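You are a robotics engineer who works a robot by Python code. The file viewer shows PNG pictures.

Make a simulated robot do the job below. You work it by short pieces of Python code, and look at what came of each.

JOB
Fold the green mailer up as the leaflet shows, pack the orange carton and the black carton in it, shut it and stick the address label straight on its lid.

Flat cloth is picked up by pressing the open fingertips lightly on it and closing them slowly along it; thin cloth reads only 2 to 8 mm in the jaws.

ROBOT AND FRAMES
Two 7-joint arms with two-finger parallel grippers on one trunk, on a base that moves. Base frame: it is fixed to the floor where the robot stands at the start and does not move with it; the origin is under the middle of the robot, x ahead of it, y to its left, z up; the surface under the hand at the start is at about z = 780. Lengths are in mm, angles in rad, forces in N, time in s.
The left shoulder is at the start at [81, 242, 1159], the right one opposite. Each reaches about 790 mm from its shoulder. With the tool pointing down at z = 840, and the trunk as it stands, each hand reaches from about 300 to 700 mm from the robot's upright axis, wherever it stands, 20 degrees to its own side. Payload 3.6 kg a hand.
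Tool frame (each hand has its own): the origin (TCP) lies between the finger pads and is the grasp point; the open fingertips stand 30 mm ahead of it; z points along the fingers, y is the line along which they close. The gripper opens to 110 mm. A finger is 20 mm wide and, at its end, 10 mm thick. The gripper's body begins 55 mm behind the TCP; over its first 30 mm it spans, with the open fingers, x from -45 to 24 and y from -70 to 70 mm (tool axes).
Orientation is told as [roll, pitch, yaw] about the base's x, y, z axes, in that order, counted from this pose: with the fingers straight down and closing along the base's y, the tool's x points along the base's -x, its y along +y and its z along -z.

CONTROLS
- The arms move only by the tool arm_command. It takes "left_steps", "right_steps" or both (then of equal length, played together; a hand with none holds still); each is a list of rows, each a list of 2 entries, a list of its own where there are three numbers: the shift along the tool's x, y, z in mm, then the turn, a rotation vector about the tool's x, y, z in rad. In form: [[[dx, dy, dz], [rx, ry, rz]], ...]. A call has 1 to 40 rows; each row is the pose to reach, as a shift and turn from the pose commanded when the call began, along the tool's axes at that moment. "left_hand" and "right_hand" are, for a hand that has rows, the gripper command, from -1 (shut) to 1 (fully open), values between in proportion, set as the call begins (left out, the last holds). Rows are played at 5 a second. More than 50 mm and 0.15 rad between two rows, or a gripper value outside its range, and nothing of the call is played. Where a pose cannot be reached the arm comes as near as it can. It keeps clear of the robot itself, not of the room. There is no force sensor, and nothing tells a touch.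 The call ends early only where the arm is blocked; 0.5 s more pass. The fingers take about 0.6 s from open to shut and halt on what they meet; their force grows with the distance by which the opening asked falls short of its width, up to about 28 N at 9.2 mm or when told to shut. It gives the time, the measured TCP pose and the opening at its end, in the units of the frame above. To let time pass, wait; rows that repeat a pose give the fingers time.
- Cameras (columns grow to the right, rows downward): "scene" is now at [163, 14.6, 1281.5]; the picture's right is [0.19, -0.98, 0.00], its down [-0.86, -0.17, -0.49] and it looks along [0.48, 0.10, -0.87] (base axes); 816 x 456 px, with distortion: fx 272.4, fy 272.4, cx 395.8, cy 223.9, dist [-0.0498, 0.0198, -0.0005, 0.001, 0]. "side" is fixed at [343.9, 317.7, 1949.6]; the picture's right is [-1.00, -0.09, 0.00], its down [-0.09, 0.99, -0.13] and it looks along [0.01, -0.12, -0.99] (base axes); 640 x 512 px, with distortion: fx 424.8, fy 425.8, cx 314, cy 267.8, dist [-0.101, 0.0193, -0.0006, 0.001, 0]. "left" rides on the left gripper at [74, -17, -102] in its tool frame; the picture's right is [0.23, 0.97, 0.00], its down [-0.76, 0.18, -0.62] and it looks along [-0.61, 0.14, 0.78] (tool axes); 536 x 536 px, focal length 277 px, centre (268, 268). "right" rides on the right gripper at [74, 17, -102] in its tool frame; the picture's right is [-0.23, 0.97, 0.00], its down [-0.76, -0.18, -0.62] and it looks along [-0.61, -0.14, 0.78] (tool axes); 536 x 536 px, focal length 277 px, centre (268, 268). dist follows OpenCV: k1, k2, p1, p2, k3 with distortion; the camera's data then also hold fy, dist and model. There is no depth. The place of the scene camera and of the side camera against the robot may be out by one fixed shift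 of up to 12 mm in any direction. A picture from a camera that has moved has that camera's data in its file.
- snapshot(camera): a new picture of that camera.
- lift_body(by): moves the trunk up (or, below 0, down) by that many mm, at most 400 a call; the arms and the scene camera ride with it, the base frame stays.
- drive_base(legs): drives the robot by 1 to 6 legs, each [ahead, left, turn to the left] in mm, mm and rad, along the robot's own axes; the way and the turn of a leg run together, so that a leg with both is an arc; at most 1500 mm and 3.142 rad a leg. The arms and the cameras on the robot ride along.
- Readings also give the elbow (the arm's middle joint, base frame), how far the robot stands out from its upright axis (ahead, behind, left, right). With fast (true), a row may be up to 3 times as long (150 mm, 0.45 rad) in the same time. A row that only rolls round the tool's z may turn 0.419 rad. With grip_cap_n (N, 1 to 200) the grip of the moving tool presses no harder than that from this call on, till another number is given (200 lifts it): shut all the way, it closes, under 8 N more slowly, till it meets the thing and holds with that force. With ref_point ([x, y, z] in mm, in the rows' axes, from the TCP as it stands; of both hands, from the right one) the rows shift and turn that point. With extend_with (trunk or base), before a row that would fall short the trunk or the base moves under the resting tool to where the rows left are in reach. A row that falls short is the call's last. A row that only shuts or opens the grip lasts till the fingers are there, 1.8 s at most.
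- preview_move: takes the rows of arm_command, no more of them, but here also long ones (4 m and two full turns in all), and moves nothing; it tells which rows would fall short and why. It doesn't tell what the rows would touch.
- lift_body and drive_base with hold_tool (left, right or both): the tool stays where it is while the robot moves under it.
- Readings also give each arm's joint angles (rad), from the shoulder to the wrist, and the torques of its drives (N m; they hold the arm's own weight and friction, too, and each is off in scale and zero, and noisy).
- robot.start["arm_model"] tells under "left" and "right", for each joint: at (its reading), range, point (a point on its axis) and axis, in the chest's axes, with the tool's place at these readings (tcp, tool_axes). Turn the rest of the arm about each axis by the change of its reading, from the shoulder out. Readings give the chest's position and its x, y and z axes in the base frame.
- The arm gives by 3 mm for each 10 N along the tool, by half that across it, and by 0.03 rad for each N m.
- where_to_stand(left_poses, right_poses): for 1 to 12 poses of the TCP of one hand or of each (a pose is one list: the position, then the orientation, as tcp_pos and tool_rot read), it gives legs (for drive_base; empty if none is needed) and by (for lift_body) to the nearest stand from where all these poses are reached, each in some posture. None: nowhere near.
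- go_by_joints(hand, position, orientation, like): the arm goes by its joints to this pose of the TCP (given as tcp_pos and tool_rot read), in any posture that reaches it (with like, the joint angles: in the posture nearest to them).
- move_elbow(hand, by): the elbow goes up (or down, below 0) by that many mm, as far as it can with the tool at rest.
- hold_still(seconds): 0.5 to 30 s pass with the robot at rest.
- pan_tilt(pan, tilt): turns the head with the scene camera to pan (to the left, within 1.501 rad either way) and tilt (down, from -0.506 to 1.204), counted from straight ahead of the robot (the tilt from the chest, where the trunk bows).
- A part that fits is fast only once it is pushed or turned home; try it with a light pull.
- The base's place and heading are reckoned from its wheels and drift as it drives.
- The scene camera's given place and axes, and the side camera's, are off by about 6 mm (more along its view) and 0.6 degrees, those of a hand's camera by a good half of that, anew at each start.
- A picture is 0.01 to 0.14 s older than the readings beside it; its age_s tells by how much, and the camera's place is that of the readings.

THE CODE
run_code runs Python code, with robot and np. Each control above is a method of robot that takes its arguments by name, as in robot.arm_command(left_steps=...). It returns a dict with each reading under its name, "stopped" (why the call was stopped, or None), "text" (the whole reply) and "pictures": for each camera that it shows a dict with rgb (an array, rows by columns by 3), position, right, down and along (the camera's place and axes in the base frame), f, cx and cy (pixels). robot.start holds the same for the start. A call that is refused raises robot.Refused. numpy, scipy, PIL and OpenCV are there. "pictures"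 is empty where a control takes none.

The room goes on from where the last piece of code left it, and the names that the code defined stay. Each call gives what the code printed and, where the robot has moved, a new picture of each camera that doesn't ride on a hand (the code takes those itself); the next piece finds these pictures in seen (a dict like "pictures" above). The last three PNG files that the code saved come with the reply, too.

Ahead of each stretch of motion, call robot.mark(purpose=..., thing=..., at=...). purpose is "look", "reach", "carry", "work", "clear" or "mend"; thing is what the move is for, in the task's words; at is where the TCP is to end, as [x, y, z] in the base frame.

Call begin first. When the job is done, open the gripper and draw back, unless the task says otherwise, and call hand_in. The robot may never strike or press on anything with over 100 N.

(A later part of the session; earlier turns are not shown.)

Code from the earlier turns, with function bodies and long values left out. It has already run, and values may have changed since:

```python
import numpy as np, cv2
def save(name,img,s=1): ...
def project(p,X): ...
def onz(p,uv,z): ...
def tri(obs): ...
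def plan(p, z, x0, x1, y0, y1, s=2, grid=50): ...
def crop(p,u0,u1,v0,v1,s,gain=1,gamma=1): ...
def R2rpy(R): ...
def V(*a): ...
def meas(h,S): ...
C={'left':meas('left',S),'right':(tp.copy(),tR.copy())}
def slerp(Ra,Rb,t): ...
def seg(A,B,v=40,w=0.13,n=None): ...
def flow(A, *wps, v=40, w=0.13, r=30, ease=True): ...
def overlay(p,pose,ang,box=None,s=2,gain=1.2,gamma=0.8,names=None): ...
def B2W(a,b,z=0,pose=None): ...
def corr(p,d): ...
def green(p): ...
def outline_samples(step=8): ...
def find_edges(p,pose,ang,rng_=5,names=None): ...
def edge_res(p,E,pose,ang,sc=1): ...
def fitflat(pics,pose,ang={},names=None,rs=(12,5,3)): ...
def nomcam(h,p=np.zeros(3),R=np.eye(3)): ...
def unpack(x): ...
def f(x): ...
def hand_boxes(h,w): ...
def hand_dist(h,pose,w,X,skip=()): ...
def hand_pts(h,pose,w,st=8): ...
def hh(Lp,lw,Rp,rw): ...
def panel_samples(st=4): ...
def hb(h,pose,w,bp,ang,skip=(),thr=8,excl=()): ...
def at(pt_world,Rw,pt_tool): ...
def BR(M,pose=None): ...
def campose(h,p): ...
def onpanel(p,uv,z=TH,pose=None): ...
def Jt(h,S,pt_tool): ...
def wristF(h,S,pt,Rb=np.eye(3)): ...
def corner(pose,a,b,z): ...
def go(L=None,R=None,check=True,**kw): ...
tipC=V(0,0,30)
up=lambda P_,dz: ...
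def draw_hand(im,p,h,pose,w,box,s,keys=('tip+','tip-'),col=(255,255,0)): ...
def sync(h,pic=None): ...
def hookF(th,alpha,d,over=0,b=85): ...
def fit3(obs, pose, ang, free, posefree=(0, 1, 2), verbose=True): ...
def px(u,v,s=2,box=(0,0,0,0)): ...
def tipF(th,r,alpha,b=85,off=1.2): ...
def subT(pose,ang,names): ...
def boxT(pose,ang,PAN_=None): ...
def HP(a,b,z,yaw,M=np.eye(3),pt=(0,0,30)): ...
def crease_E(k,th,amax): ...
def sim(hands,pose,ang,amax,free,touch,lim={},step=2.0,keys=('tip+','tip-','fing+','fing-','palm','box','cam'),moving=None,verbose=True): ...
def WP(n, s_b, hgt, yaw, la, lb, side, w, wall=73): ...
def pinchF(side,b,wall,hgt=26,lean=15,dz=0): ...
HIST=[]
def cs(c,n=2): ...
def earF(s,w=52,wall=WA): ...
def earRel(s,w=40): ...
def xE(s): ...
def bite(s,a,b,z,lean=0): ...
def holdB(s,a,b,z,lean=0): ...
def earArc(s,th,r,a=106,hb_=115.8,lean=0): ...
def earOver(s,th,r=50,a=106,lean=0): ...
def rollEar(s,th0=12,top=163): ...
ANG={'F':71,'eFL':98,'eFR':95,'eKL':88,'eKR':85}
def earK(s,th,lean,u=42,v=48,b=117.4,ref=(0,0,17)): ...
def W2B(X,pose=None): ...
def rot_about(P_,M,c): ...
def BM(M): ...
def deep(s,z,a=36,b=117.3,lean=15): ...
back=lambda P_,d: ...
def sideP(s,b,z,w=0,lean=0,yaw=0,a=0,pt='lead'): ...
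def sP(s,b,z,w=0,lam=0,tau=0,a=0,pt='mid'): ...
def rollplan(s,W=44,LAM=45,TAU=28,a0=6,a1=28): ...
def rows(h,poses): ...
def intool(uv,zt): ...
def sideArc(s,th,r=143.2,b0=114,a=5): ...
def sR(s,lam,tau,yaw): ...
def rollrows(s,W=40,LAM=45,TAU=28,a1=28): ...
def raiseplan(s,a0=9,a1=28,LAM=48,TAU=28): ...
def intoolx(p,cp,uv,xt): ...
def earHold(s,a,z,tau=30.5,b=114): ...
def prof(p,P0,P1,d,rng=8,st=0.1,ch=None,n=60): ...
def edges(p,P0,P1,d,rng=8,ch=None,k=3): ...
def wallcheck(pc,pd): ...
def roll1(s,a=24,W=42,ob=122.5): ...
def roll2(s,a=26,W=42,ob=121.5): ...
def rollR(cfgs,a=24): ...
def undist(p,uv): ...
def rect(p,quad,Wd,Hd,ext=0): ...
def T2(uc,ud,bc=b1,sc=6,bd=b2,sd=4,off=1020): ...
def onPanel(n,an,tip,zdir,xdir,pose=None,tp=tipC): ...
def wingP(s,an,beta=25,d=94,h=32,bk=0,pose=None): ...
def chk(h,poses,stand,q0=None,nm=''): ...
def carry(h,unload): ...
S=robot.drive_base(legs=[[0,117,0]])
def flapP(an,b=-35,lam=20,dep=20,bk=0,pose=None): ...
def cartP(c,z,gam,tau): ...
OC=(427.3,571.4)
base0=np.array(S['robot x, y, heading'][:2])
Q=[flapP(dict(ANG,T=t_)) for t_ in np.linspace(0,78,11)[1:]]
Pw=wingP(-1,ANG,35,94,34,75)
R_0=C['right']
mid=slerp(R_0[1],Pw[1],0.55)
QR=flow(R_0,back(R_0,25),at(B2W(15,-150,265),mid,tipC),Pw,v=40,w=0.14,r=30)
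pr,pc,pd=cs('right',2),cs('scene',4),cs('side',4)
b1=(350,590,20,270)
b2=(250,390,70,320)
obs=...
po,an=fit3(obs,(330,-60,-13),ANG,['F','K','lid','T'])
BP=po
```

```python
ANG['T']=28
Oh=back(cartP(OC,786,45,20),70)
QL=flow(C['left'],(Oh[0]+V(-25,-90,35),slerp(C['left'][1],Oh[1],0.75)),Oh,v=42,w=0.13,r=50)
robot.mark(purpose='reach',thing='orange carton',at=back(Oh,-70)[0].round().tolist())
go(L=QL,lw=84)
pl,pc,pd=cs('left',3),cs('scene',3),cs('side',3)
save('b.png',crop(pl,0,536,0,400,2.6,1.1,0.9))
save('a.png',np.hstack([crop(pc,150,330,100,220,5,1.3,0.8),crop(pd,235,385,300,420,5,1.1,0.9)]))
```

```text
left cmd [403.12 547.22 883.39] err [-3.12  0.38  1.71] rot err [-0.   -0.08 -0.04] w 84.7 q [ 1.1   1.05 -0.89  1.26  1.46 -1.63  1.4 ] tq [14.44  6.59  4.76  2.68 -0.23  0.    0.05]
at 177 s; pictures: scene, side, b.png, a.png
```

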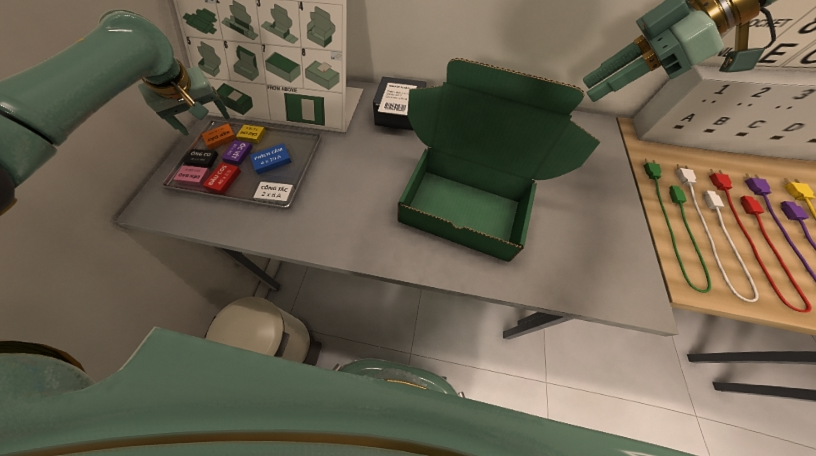

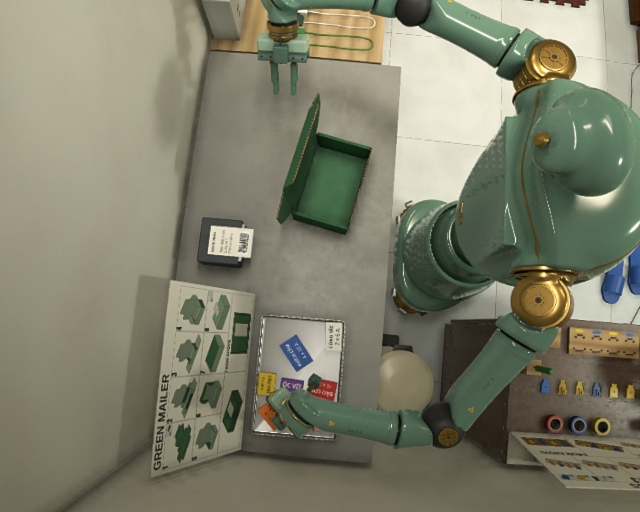

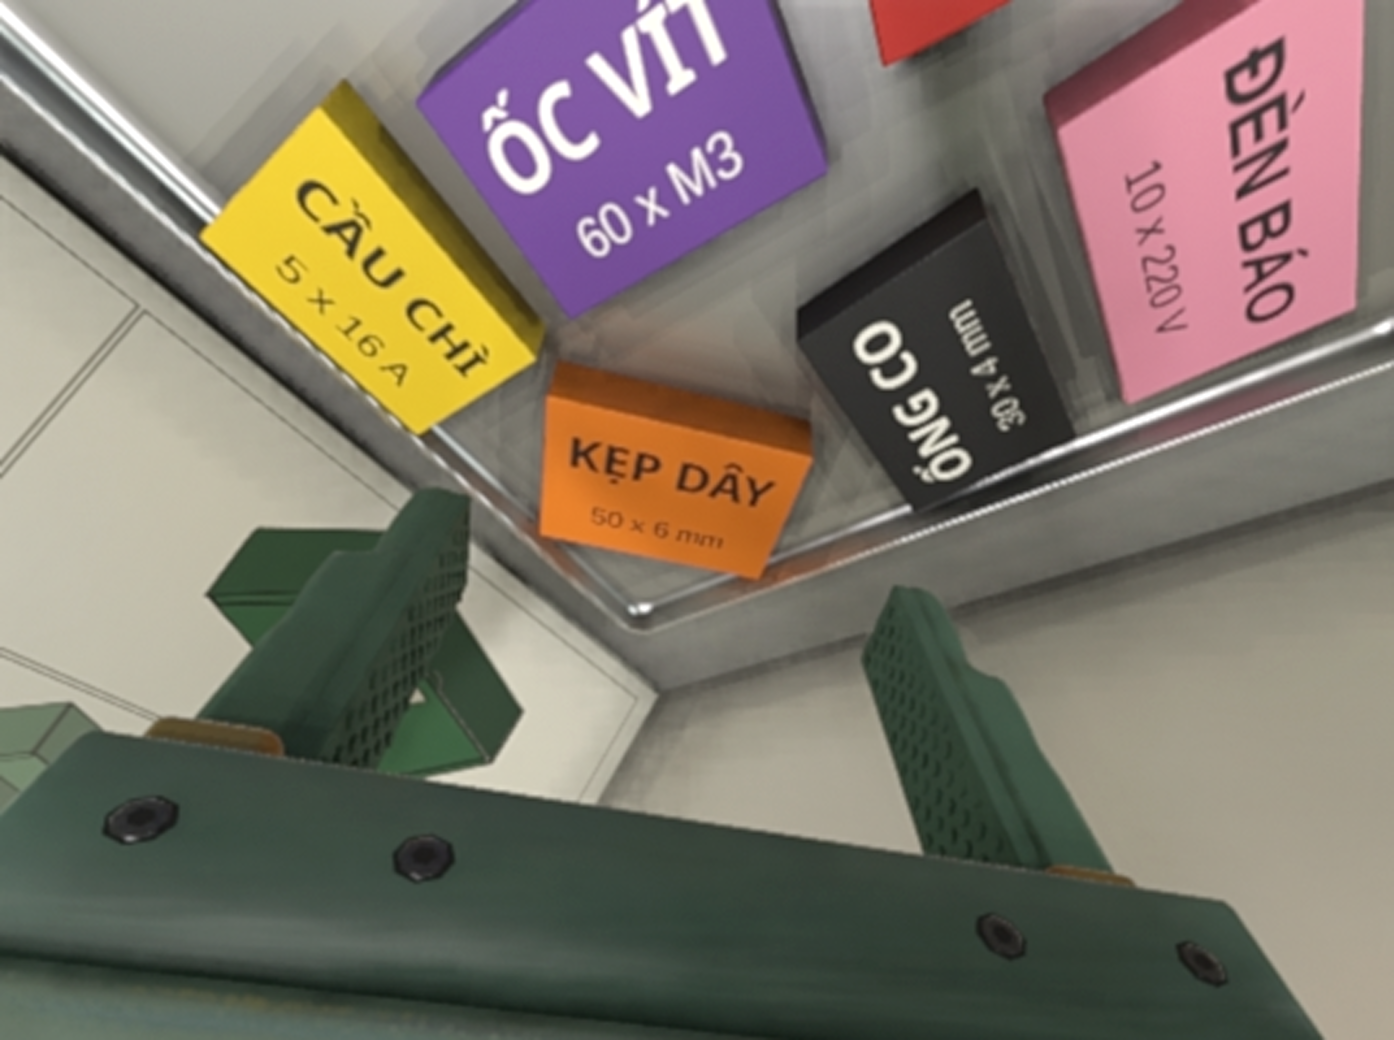

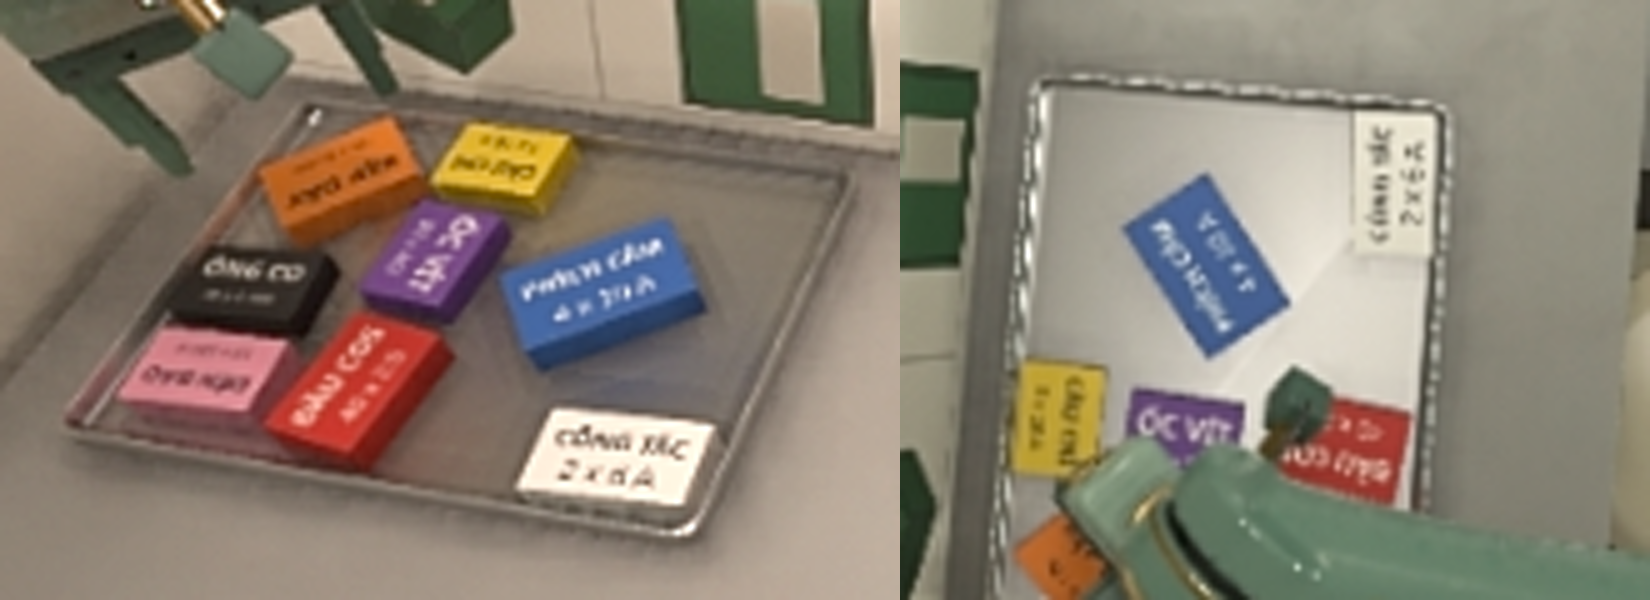

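```python
b2=(245,355,310,445)
def T3(ul,ud): 
    X,e=tri([(pl,px(*ul,2.6)),(pd,px(ud[0]-1020,ud[1],4,b2))]); return X,e[0]
O4=[T3(a,b) for a,b in [((548,395),(1131,352)),((812,458),(1196,432)),((760,579),(1140,485)),((540,535),(1072,403))]]
K4=[T3(a,b) for a,b in [((797,340),(1214,389)),((985,215),(1278,389)),((1076,437),(1279,487)),((918,516),(1213,487))]]
P4=[T3(a,b) for a,b in [((1056,130),(1301,377)),((1126,404),(1297,478))]]
for nm,Qq in[('orange',O4),('black',K4),('pink',P4)]: print(nm,[(x.round(1).tolist(),round(e,1)) for x,e in Qq])
def zbelow(X,uv):
    zs=np.arange(770,815,0.1); d=np.linalg.norm(project(pl,np.c_[np.full_like(zs,X[0]),np.full_like(zs,X[1]),zs])-np.array(px(*uv,2.6)),axis=1); return zs[d.argmin()].round(1),d.min().round(1)
print(zbelow(O4[0][0],(557,360)),zbelow(O4[1][0],(810,424)),zbelow(K4[0][0],(797,312)),zbelow(K4[1][0],(977,187)),zbelow(P4[0][0],(1044,97)))
for nm,Qq,uvs in[('orange',O4,[(548,395),(812,458),(760,579),(540,535)]),('black',K4,[(797,340),(985,215),(1076,437),(918,516)])]:
    z=np.mean([x[2] for x,_ in Qq]); X=np.array([onz(pl,px(*u,2.6),z) for u in uvs]); e1=(X[1]-X[0]+X[2]-X[3])/2; e2=(X[3]-X[0]+X[2]-X[1])/2
    print(nm,X.mean(0).round(1),np.linalg.norm(e1).round(1),np.degrees(np.arctan2(e1[1],e1[0])).round(1),np.linalg.norm(e2).round(1),np.degrees(np.arctan2(e2[1],e2[0])).round(1))
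print('yellow',onz(pl,px(538,360,2.6),801),onz(pl,px(420,435,2.6),801),'rim',onz(pl,px(640,625,2.6),792))
```

```text
orange [([433.0, 529.0, 809.4], 1.5), ([386.1, 573.9, 812.6], 0.5), ([420.4, 612.7, 806.2], 1.5), ([469.2, 565.4, 805.8], 0.0)]
black [([376.6, 545.4, 812.4], 0.1), ([336.7, 541.0, 813.0], 1.7), ([330.4, 606.9, 801.7], 2.3), ([371.9, 609.9, 805.9], 0.6)]
pink [([323.5, 531.8, 816.8], 2.7), ([319.5, 599.2, 805.3], 2.5)]
(np.float64(796.9), np.float64(1.9)) (np.float64(800.0), np.float64(1.4)) (np.float64(802.3), np.float64(0.1)) (np.float64(803.5), np.float64(4.3)) (np.float64(806.8), np.float64(7.5))
orange [427.  570.1 808.5] 64.9 135.0 46.5 44.7
black [355.2 574.9 808.3] 39.5 -172.1 58.8 95.5
yellow [433.67 525.97 801.  ] [476.13 525.87 801.  ] rim [480.79 627.   792.  ]
at 177 s; pictures: none, as the robot has not moved
```

```python
import inspect
pl=cs('left'); ps=cs('side'); pc=cs('scene')
G=cartP(OC,786,45,20)
im=crop(pl,0,536,0,536,2,1.2,0.8)
draw_hand(im,pl,'left',G,84,(0,536,0,536),2)
save('a.png',im)
save('b.png',crop(ps,0,640,0,512,2,1.2,0.8))
save('c.png',plan(pl,803,280,520,480,660,s=4,grid=20))
print(meas('left',S),S['left_opening'] if 'left_opening' in S else [k for k in S])
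```

```text
(array([400. , 547.6, 885.1]), array([[-0.66, -0.71,  0.24],
       [-0.66,  0.71,  0.24],
       [-0.34, -0.  , -0.94]])) ['stopped', 'text', 'time_s', 'left_tcp_pos', 'left_tool_rot', 'left_width', 'left_joint angles', 'left_joint torques', 'left_elbow', 'right_tcp_pos', 'right_tool_rot', 'right_width', 'right_joint angles', 'right_joint torques', 'right_elbow', "left joints allow a turn about the tool's z of", 'trunk travel left (down, up)', 'robot x, y, heading', 'stands out', 'chest position', 'chest axes', 'head pan, tilt', 'pictures']
at 177 s; pictures: a.png, b.png, c.png
```

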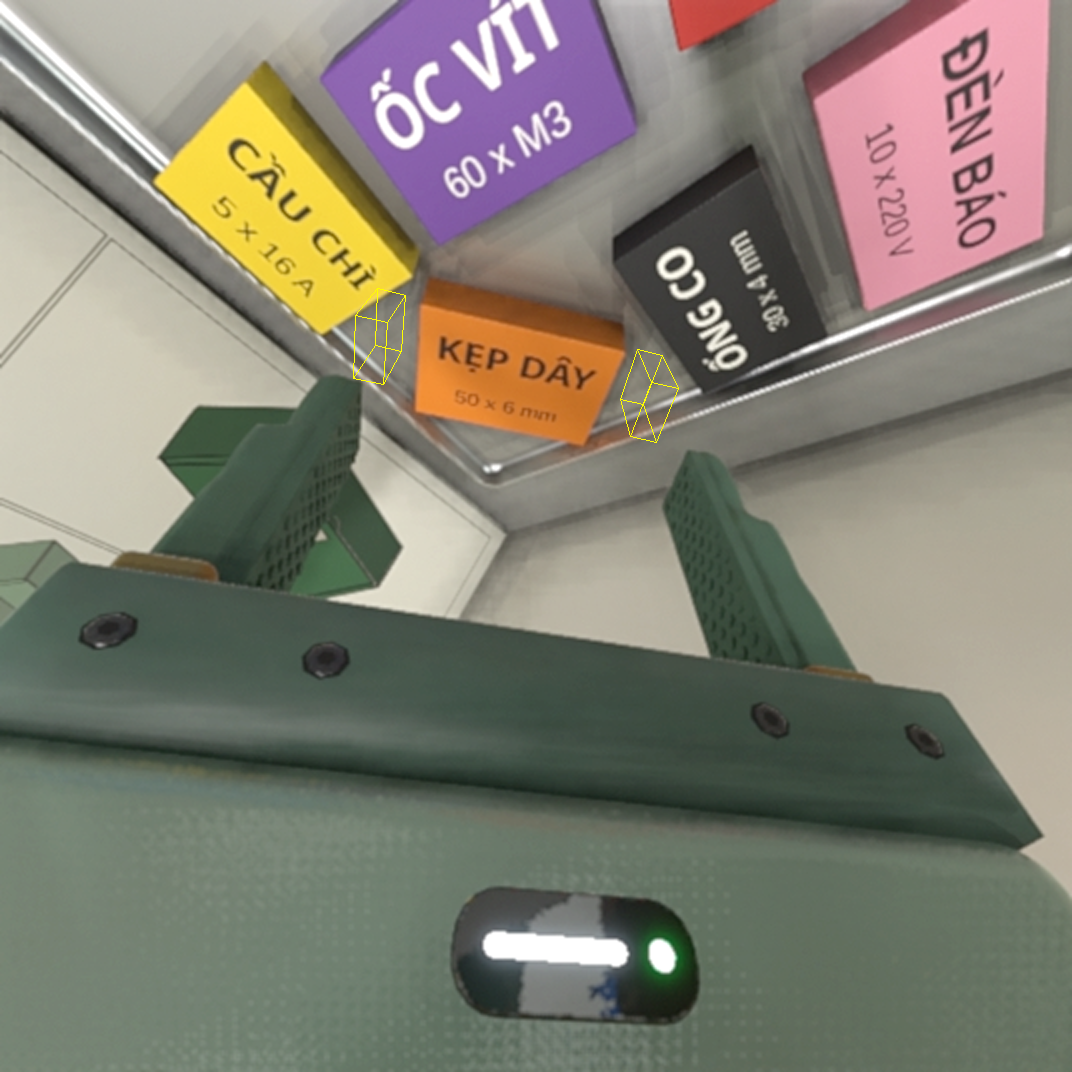

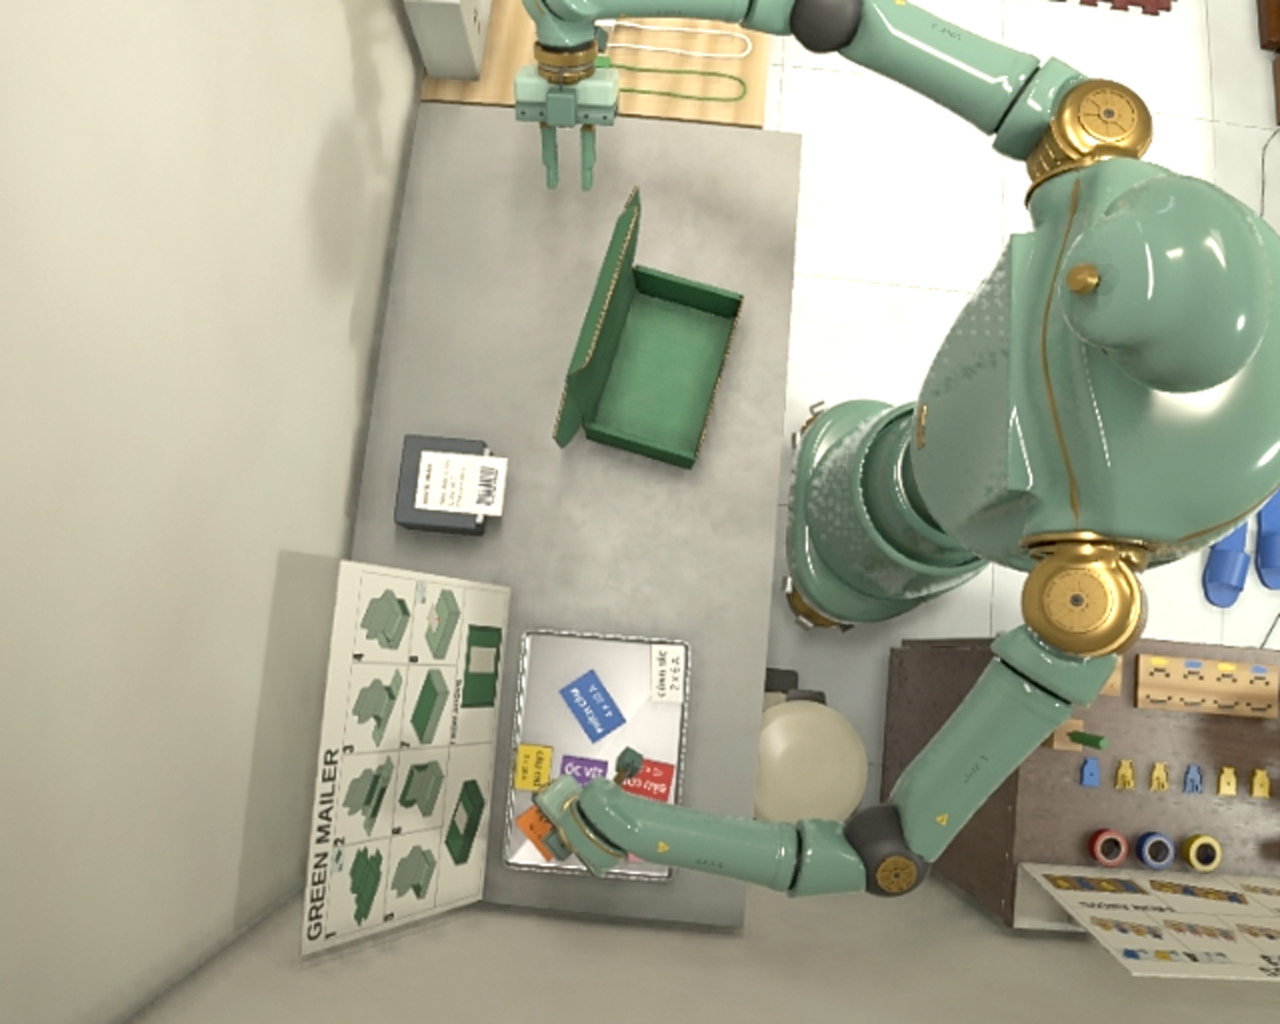

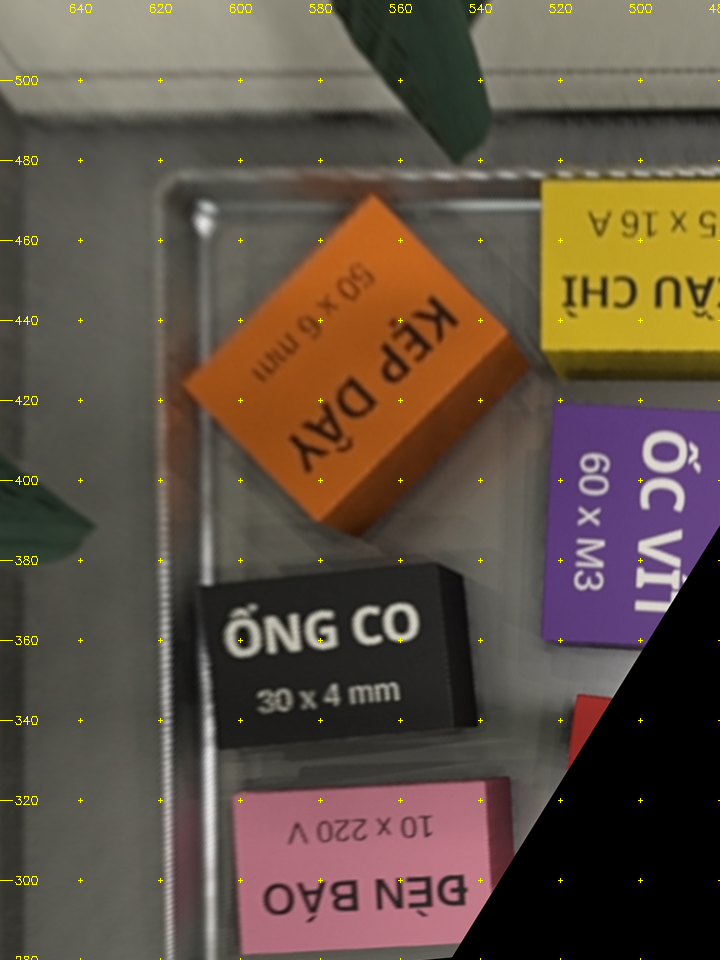

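```python
print(pl['position'])
im=crop(pl,120,420,90,300,4,1.2,0.8)
draw_hand(im,pl,'left',meas('left',S),S['left_width'],(120,420,90,300),4,col=(255,0,255))
c2=(OC[0]+3.5,OC[1]+3.5)
G=cartP(c2,789,45,20)
draw_hand(im,pl,'left',G,78,(120,420,90,300),4)
save('a.png',im)
# corners in picture
oc=[(214.5,139),(312,162),(292.5,222),(207.5,205.5)]
for z in (800,804,808):
    P=np.array([onz(pl,u,z) for u in oc]); print(z,P[:,:2].round(1).tolist(),P.mean(0).round(1),[round(np.linalg.norm(P[i]-P[i-1]),1) for i in range(4)])
    print(' yellow',onz(pl,(160,167),z).round(1),onz(pl,(206,137),z).round(1))
print(hand_boxes('left',78)['tip+'])
for sg in (1,-1):
    for zz in (30,15,5):
        print(sg,zz,[ (G[0]+G[1]@V(x,sg*y,zz)).round(1).tolist() for x in (-10,10) for y in (39,48.5)])
```

```text
[337.86 468.27 953.28]
800 [[430.4, 529.2], [386.2, 573.2], [424.5, 617.5], [474.3, 569.2]] [428.8 572.3 800. ] [np.float64(59.4), np.float64(62.4), np.float64(58.6), np.float64(69.3)]
 yellow [477.8 525.8 800. ] [434.1 525.6 800. ]
804 [[428.0, 527.6], [384.9, 570.4], [422.2, 613.6], [470.7, 566.6]] [426.5 569.6 804. ] [np.float64(57.8), np.float64(60.8), np.float64(57.1), np.float64(67.5)]
 yellow [474.1 524.3 804. ] [431.6 524.1 804. ]
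808 [[425.6, 526.0], [383.6, 567.7], [420.0, 609.7], [467.2, 564.0]] [424.1 566.9 808. ] [np.float64(56.3), np.float64(59.1), np.float64(55.5), np.float64(65.7)]
 yellow [470.5 522.8 808. ] [429.1 522.6 808. ]
[[-10.   10. ]
 [ 39.   48.5]
 [  0.   30. ]]
1 30 [[409.9, 609.1, 795.8], [403.1, 615.8, 795.8], [396.6, 595.8, 789.0], [389.9, 602.6, 789.0]]
1 15 [[406.2, 605.5, 809.9], [399.5, 612.2, 809.9], [393.0, 592.2, 803.1], [386.2, 598.9, 803.1]]
1 5 [[403.8, 603.1, 819.3], [397.1, 609.8, 819.3], [390.5, 589.8, 812.5], [383.8, 596.5, 812.5]]
-1 30 [[465.0, 554.0, 795.8], [471.7, 547.2, 795.8], [451.7, 540.7, 789.0], [458.5, 534.0, 789.0]]
-1 15 [[461.4, 550.3, 809.9], [468.1, 543.6, 809.9], [448.1, 537.1, 803.1], [454.8, 530.3, 803.1]]
-1 5 [[459.0, 547.9, 819.3], [465.7, 541.2, 819.3], [445.7, 534.6, 812.5], [452.4, 527.9, 812.5]]
at 177 s; pictures: a.png
```

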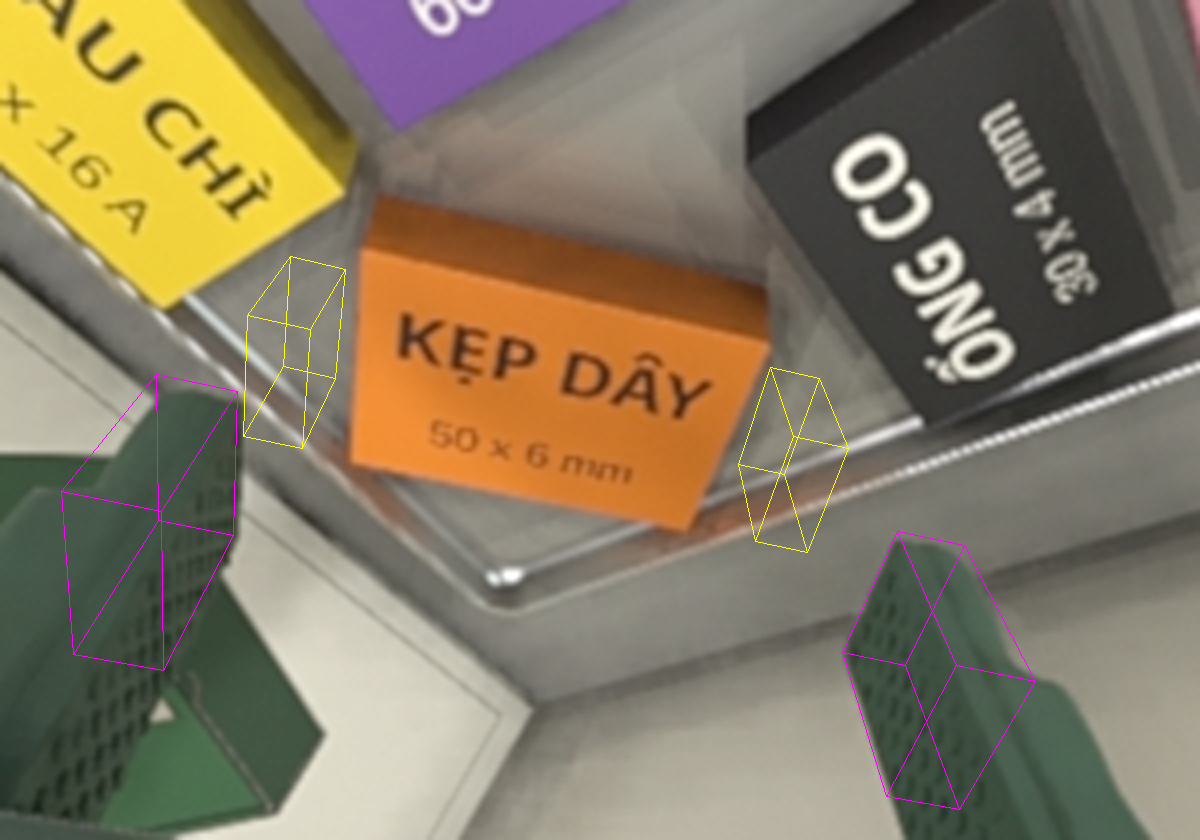

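```python
G=cartP(c2,788,45,20); Gc=(G[0]+V(2.3,-0.5,-0.5),G[1])
robot.mark(purpose='reach',thing='orange carton',at=G[0].round(0).tolist())
go(flow(C['left'],Gc,v=30),None,lw=78)
m=meas('left',S); print(m[0]-G[0],S['left_width'])
pl=cs('left'); save('a.png',crop(pl,100,436,80,340,3,1.2,0.8))
```

```text
left cmd [425.84 567.14 819.11] err [0.66 1.86 1.79] rot err [-0.04  0.04 -0.14] w 78.4 q [ 1.1   0.88 -0.89  0.91  1.33 -1.41  1.16] tq [14.82  6.6   3.51  3.57 -0.2   0.19  0.02]
[2.96 1.36 1.29] 78.4
at 178 s; pictures: scene, side, a.png
```

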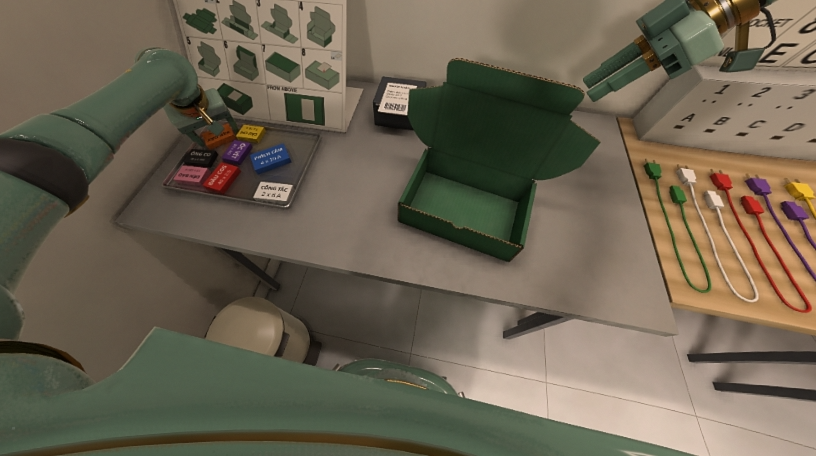

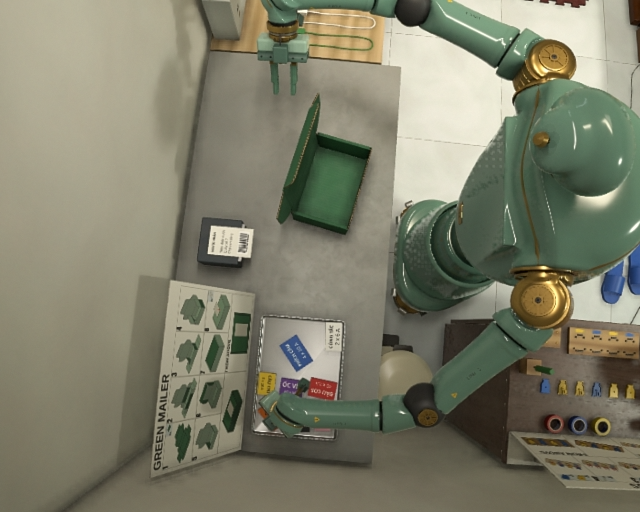

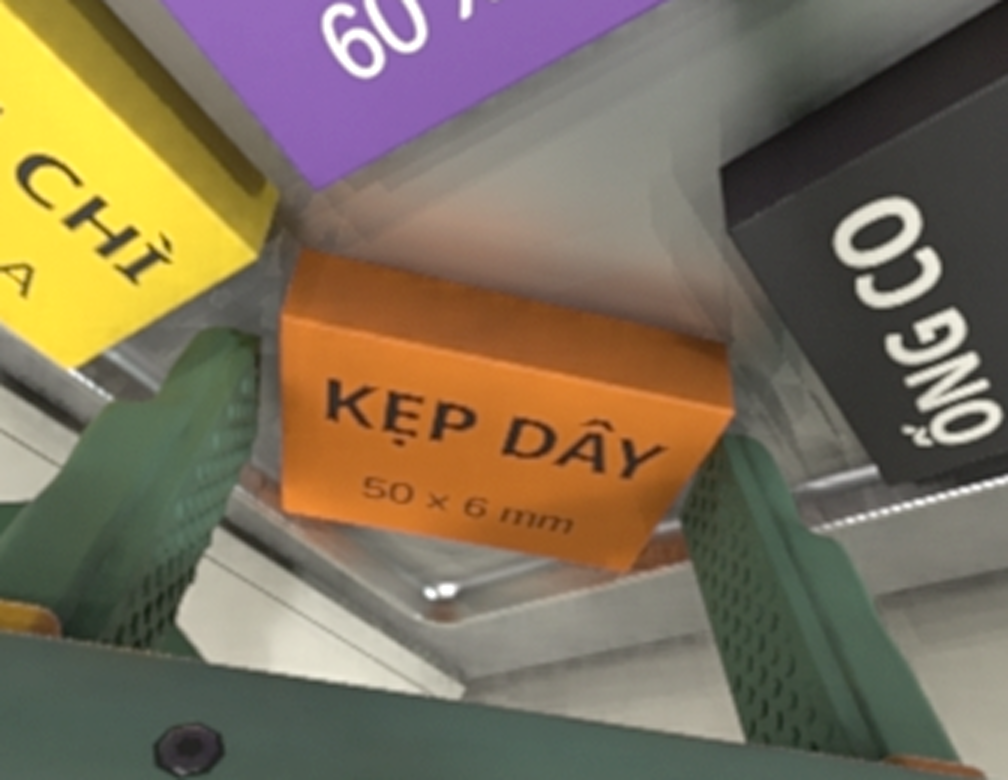

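```python
G2=(C['left'][0]+V(-1.2,-0.8,-2.0),C['left'][1])
go([G2],None,lw=0,grip_cap_n=12)
mG=meas('left',S); print(mG[0],S['left_width'])
pl=cs('left'); save('a.png',crop(pl,100,436,80,340,3,1.2,0.8))
zl=(mG[0]+mG[1]@V(10,0,30))[2]; print('lowest corner',zl)
# placing
pc_=B2W(5,-48)
Pl=cartP(pc_,zl-783+783.5,BP[2],20)
print(Pl[0],hb('left',Pl,80,BP,ANG,thr=25))
mid=cartP(B2W(-15,130),900,BP[2]+12,20)
rw_=flow(C['left'],up(C['left'],70),mid,cartP(B2W(-5,-40),880,BP[2],20),up(Pl,30),Pl,v=45,r=40)
print(len(rw_))
for P_ in rw_[8:]: print(P_[0].round(0),hb('left',P_,66,BP,ANG,thr=25))
chk('left',rw_,(-166.7,5.2))
```

```text
left cmd [424.64 566.34 817.11] err [-1.84  0.36 -0.01] rot err [ 0.2  -0.28 -0.04] w 69.5 q [ 1.09  0.89 -0.89  0.94  1.32 -1.4   1.18] tq [14.48  5.41  3.3   2.66 -0.22  0.19  0.02]
[422.8 566.7 817.1] 69.5
lowest corner 785.4947157477578
[ 319.38 -106.91  817.61] [('base', 'tip+', 3.5), ('eFR', 'fing-', 12.0), ('eKR', 'fing-', 12.5), ('OR', 'palm', 12.0), ('SR', 'palm', 7.5), ('IR', 'palm', 7.5)]
19
[363. 230. 917.] []
[355. 187. 921.] []
[347. 143. 925.] []
[340. 100. 929.] []
[332.  56. 929.] []
[326.  12. 925.] []
[320. -31. 920.] []
[315. -75. 912.] []
[ 315. -102.  879.] [('SR', 'tip-', 24.4), ('IR', 'tip-', 24.4)]
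[ 319. -107.  835.] [('base', 'tip+', 21.1), ('eFR', 'fing-', 19.1), ('eKR', 'fing-', 19.7), ('OR', 'fing-', 21.6), ('SR', 'fing-', 15.1), ('IR', 'fing-', 15.1)]
[ 319. -107.  818.] [('base', 'tip+', 3.5), ('eFR', 'palm', 12.9), ('eKR', 'fing-', 19.4), ('OR', 'palm', 12.0), ('SR', 'palm', 7.5), ('IR', 'palm', 7.5)]
 left max err 0.0 q [ 1.18 -0.11 -1.43  1.33  1.22 -1.79  1.75] min|j6| 1.54 elbow [176. 184. 999.] wrist [256. -94. 996.]
at 179 s; pictures: scene, side, a.png
```

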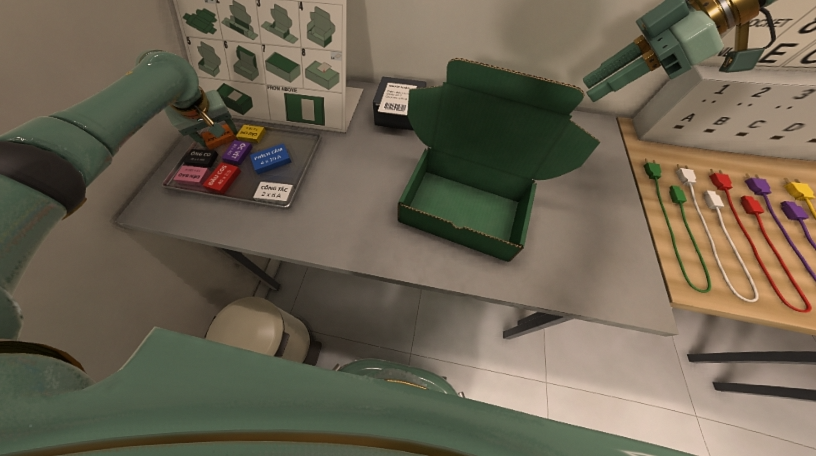

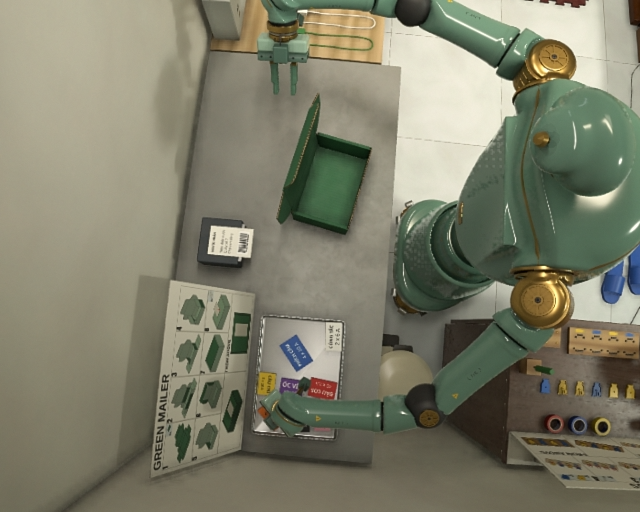

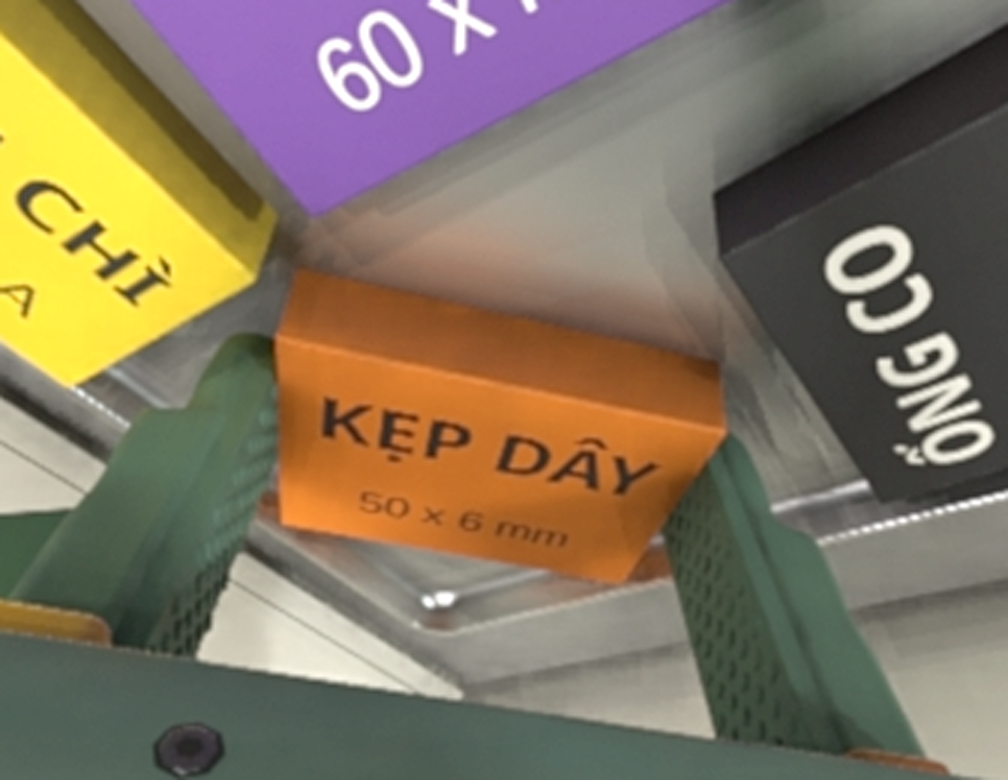

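```python
Pl=cartP(B2W(5,-38),786.0,BP[2],20)
print(hb('left',Pl,80,BP,ANG,thr=20))
mid=cartP(B2W(-15,130),895,BP[2]+12,20)
rw_=flow(C['left'],up(C['left'],70),mid,cartP(B2W(-3,-30),882,BP[2],20),up(Pl,40),up(Pl,5),v=45,r=36)
robot.mark(purpose='carry',thing='orange carton',at=Pl[0].round(0).tolist())
go(rw_,None)
m=meas('left',S); print(m[0]-Pl[0],S['left_width'])
pl=cs('left'); save('a.png',crop(pl,0,536,0,400,2,1.3,0.7))
```

```text
[('base', 'tip+', 3.5), ('SR', 'palm', 14.7), ('IR', 'palm', 14.7)]
left cmd [321.31 -97.09 822.61] err [-1.71  0.39  0.89] rot err [ 0.08 -0.13  0.01] w 69.3 q [ 1.16 -0.07 -1.39  1.39  1.22 -1.84  1.76] tq [14.91 -3.28  4.34  5.33 -0.21 -0.13  0.02]
[-1.71  0.39  5.89] 69.3
at 183 s; pictures: scene, side, a.png
```

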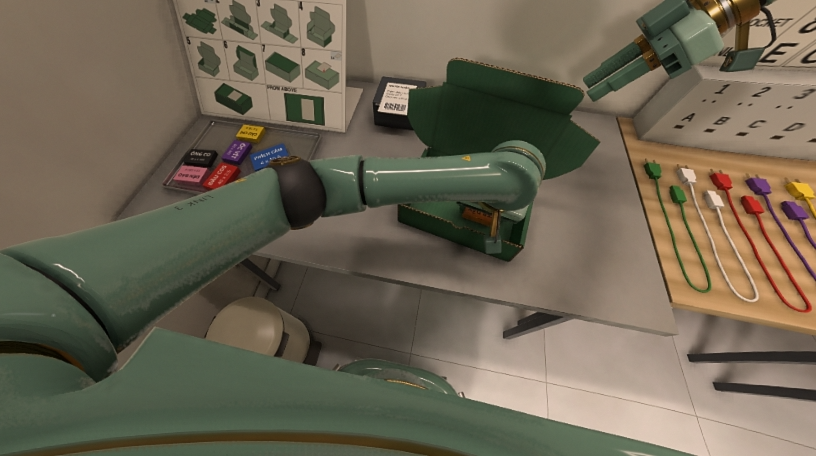

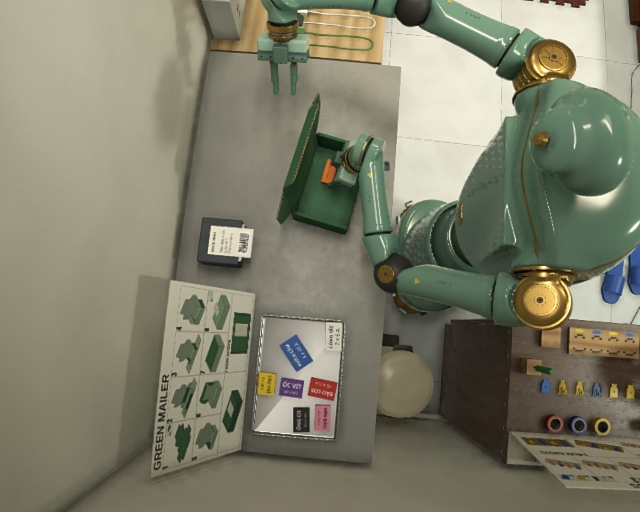

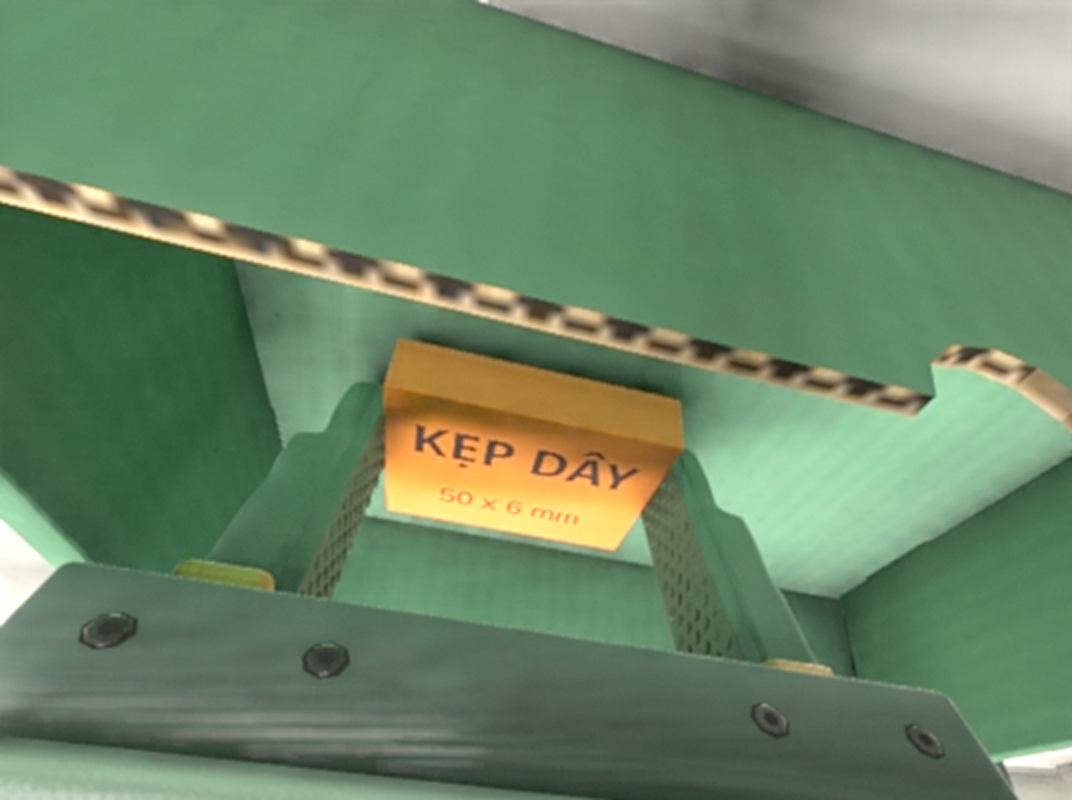

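```python
Ls=[(t,p) for t,c,p in HIST if c=='left'][-5:]
print([(round(t,1),p['position'].round(0).tolist()) for t,p in Ls])
pA=Ls[-4][1]; pB=Ls[-2][1]
ps=cs('side')
save('a.png',crop(pA,290,470,30,220,6,1.5,0.6))
save('b.png',crop(pB,320,536,60,290,5,1.5,0.6))
save('c.png',plan(ps,802,270,490,480,640,s=5,grid=20))
```

```text
[(177.1, [338.0, 468.0, 953.0]), (177.1, [338.0, 468.0, 953.0]), (178.1, [364.0, 487.0, 888.0]), (179.0, [361.0, 485.0, 885.0]), (183.4, [217.0, -89.0, 891.0])]
at 183 s; pictures: a.png, b.png, c.png
```

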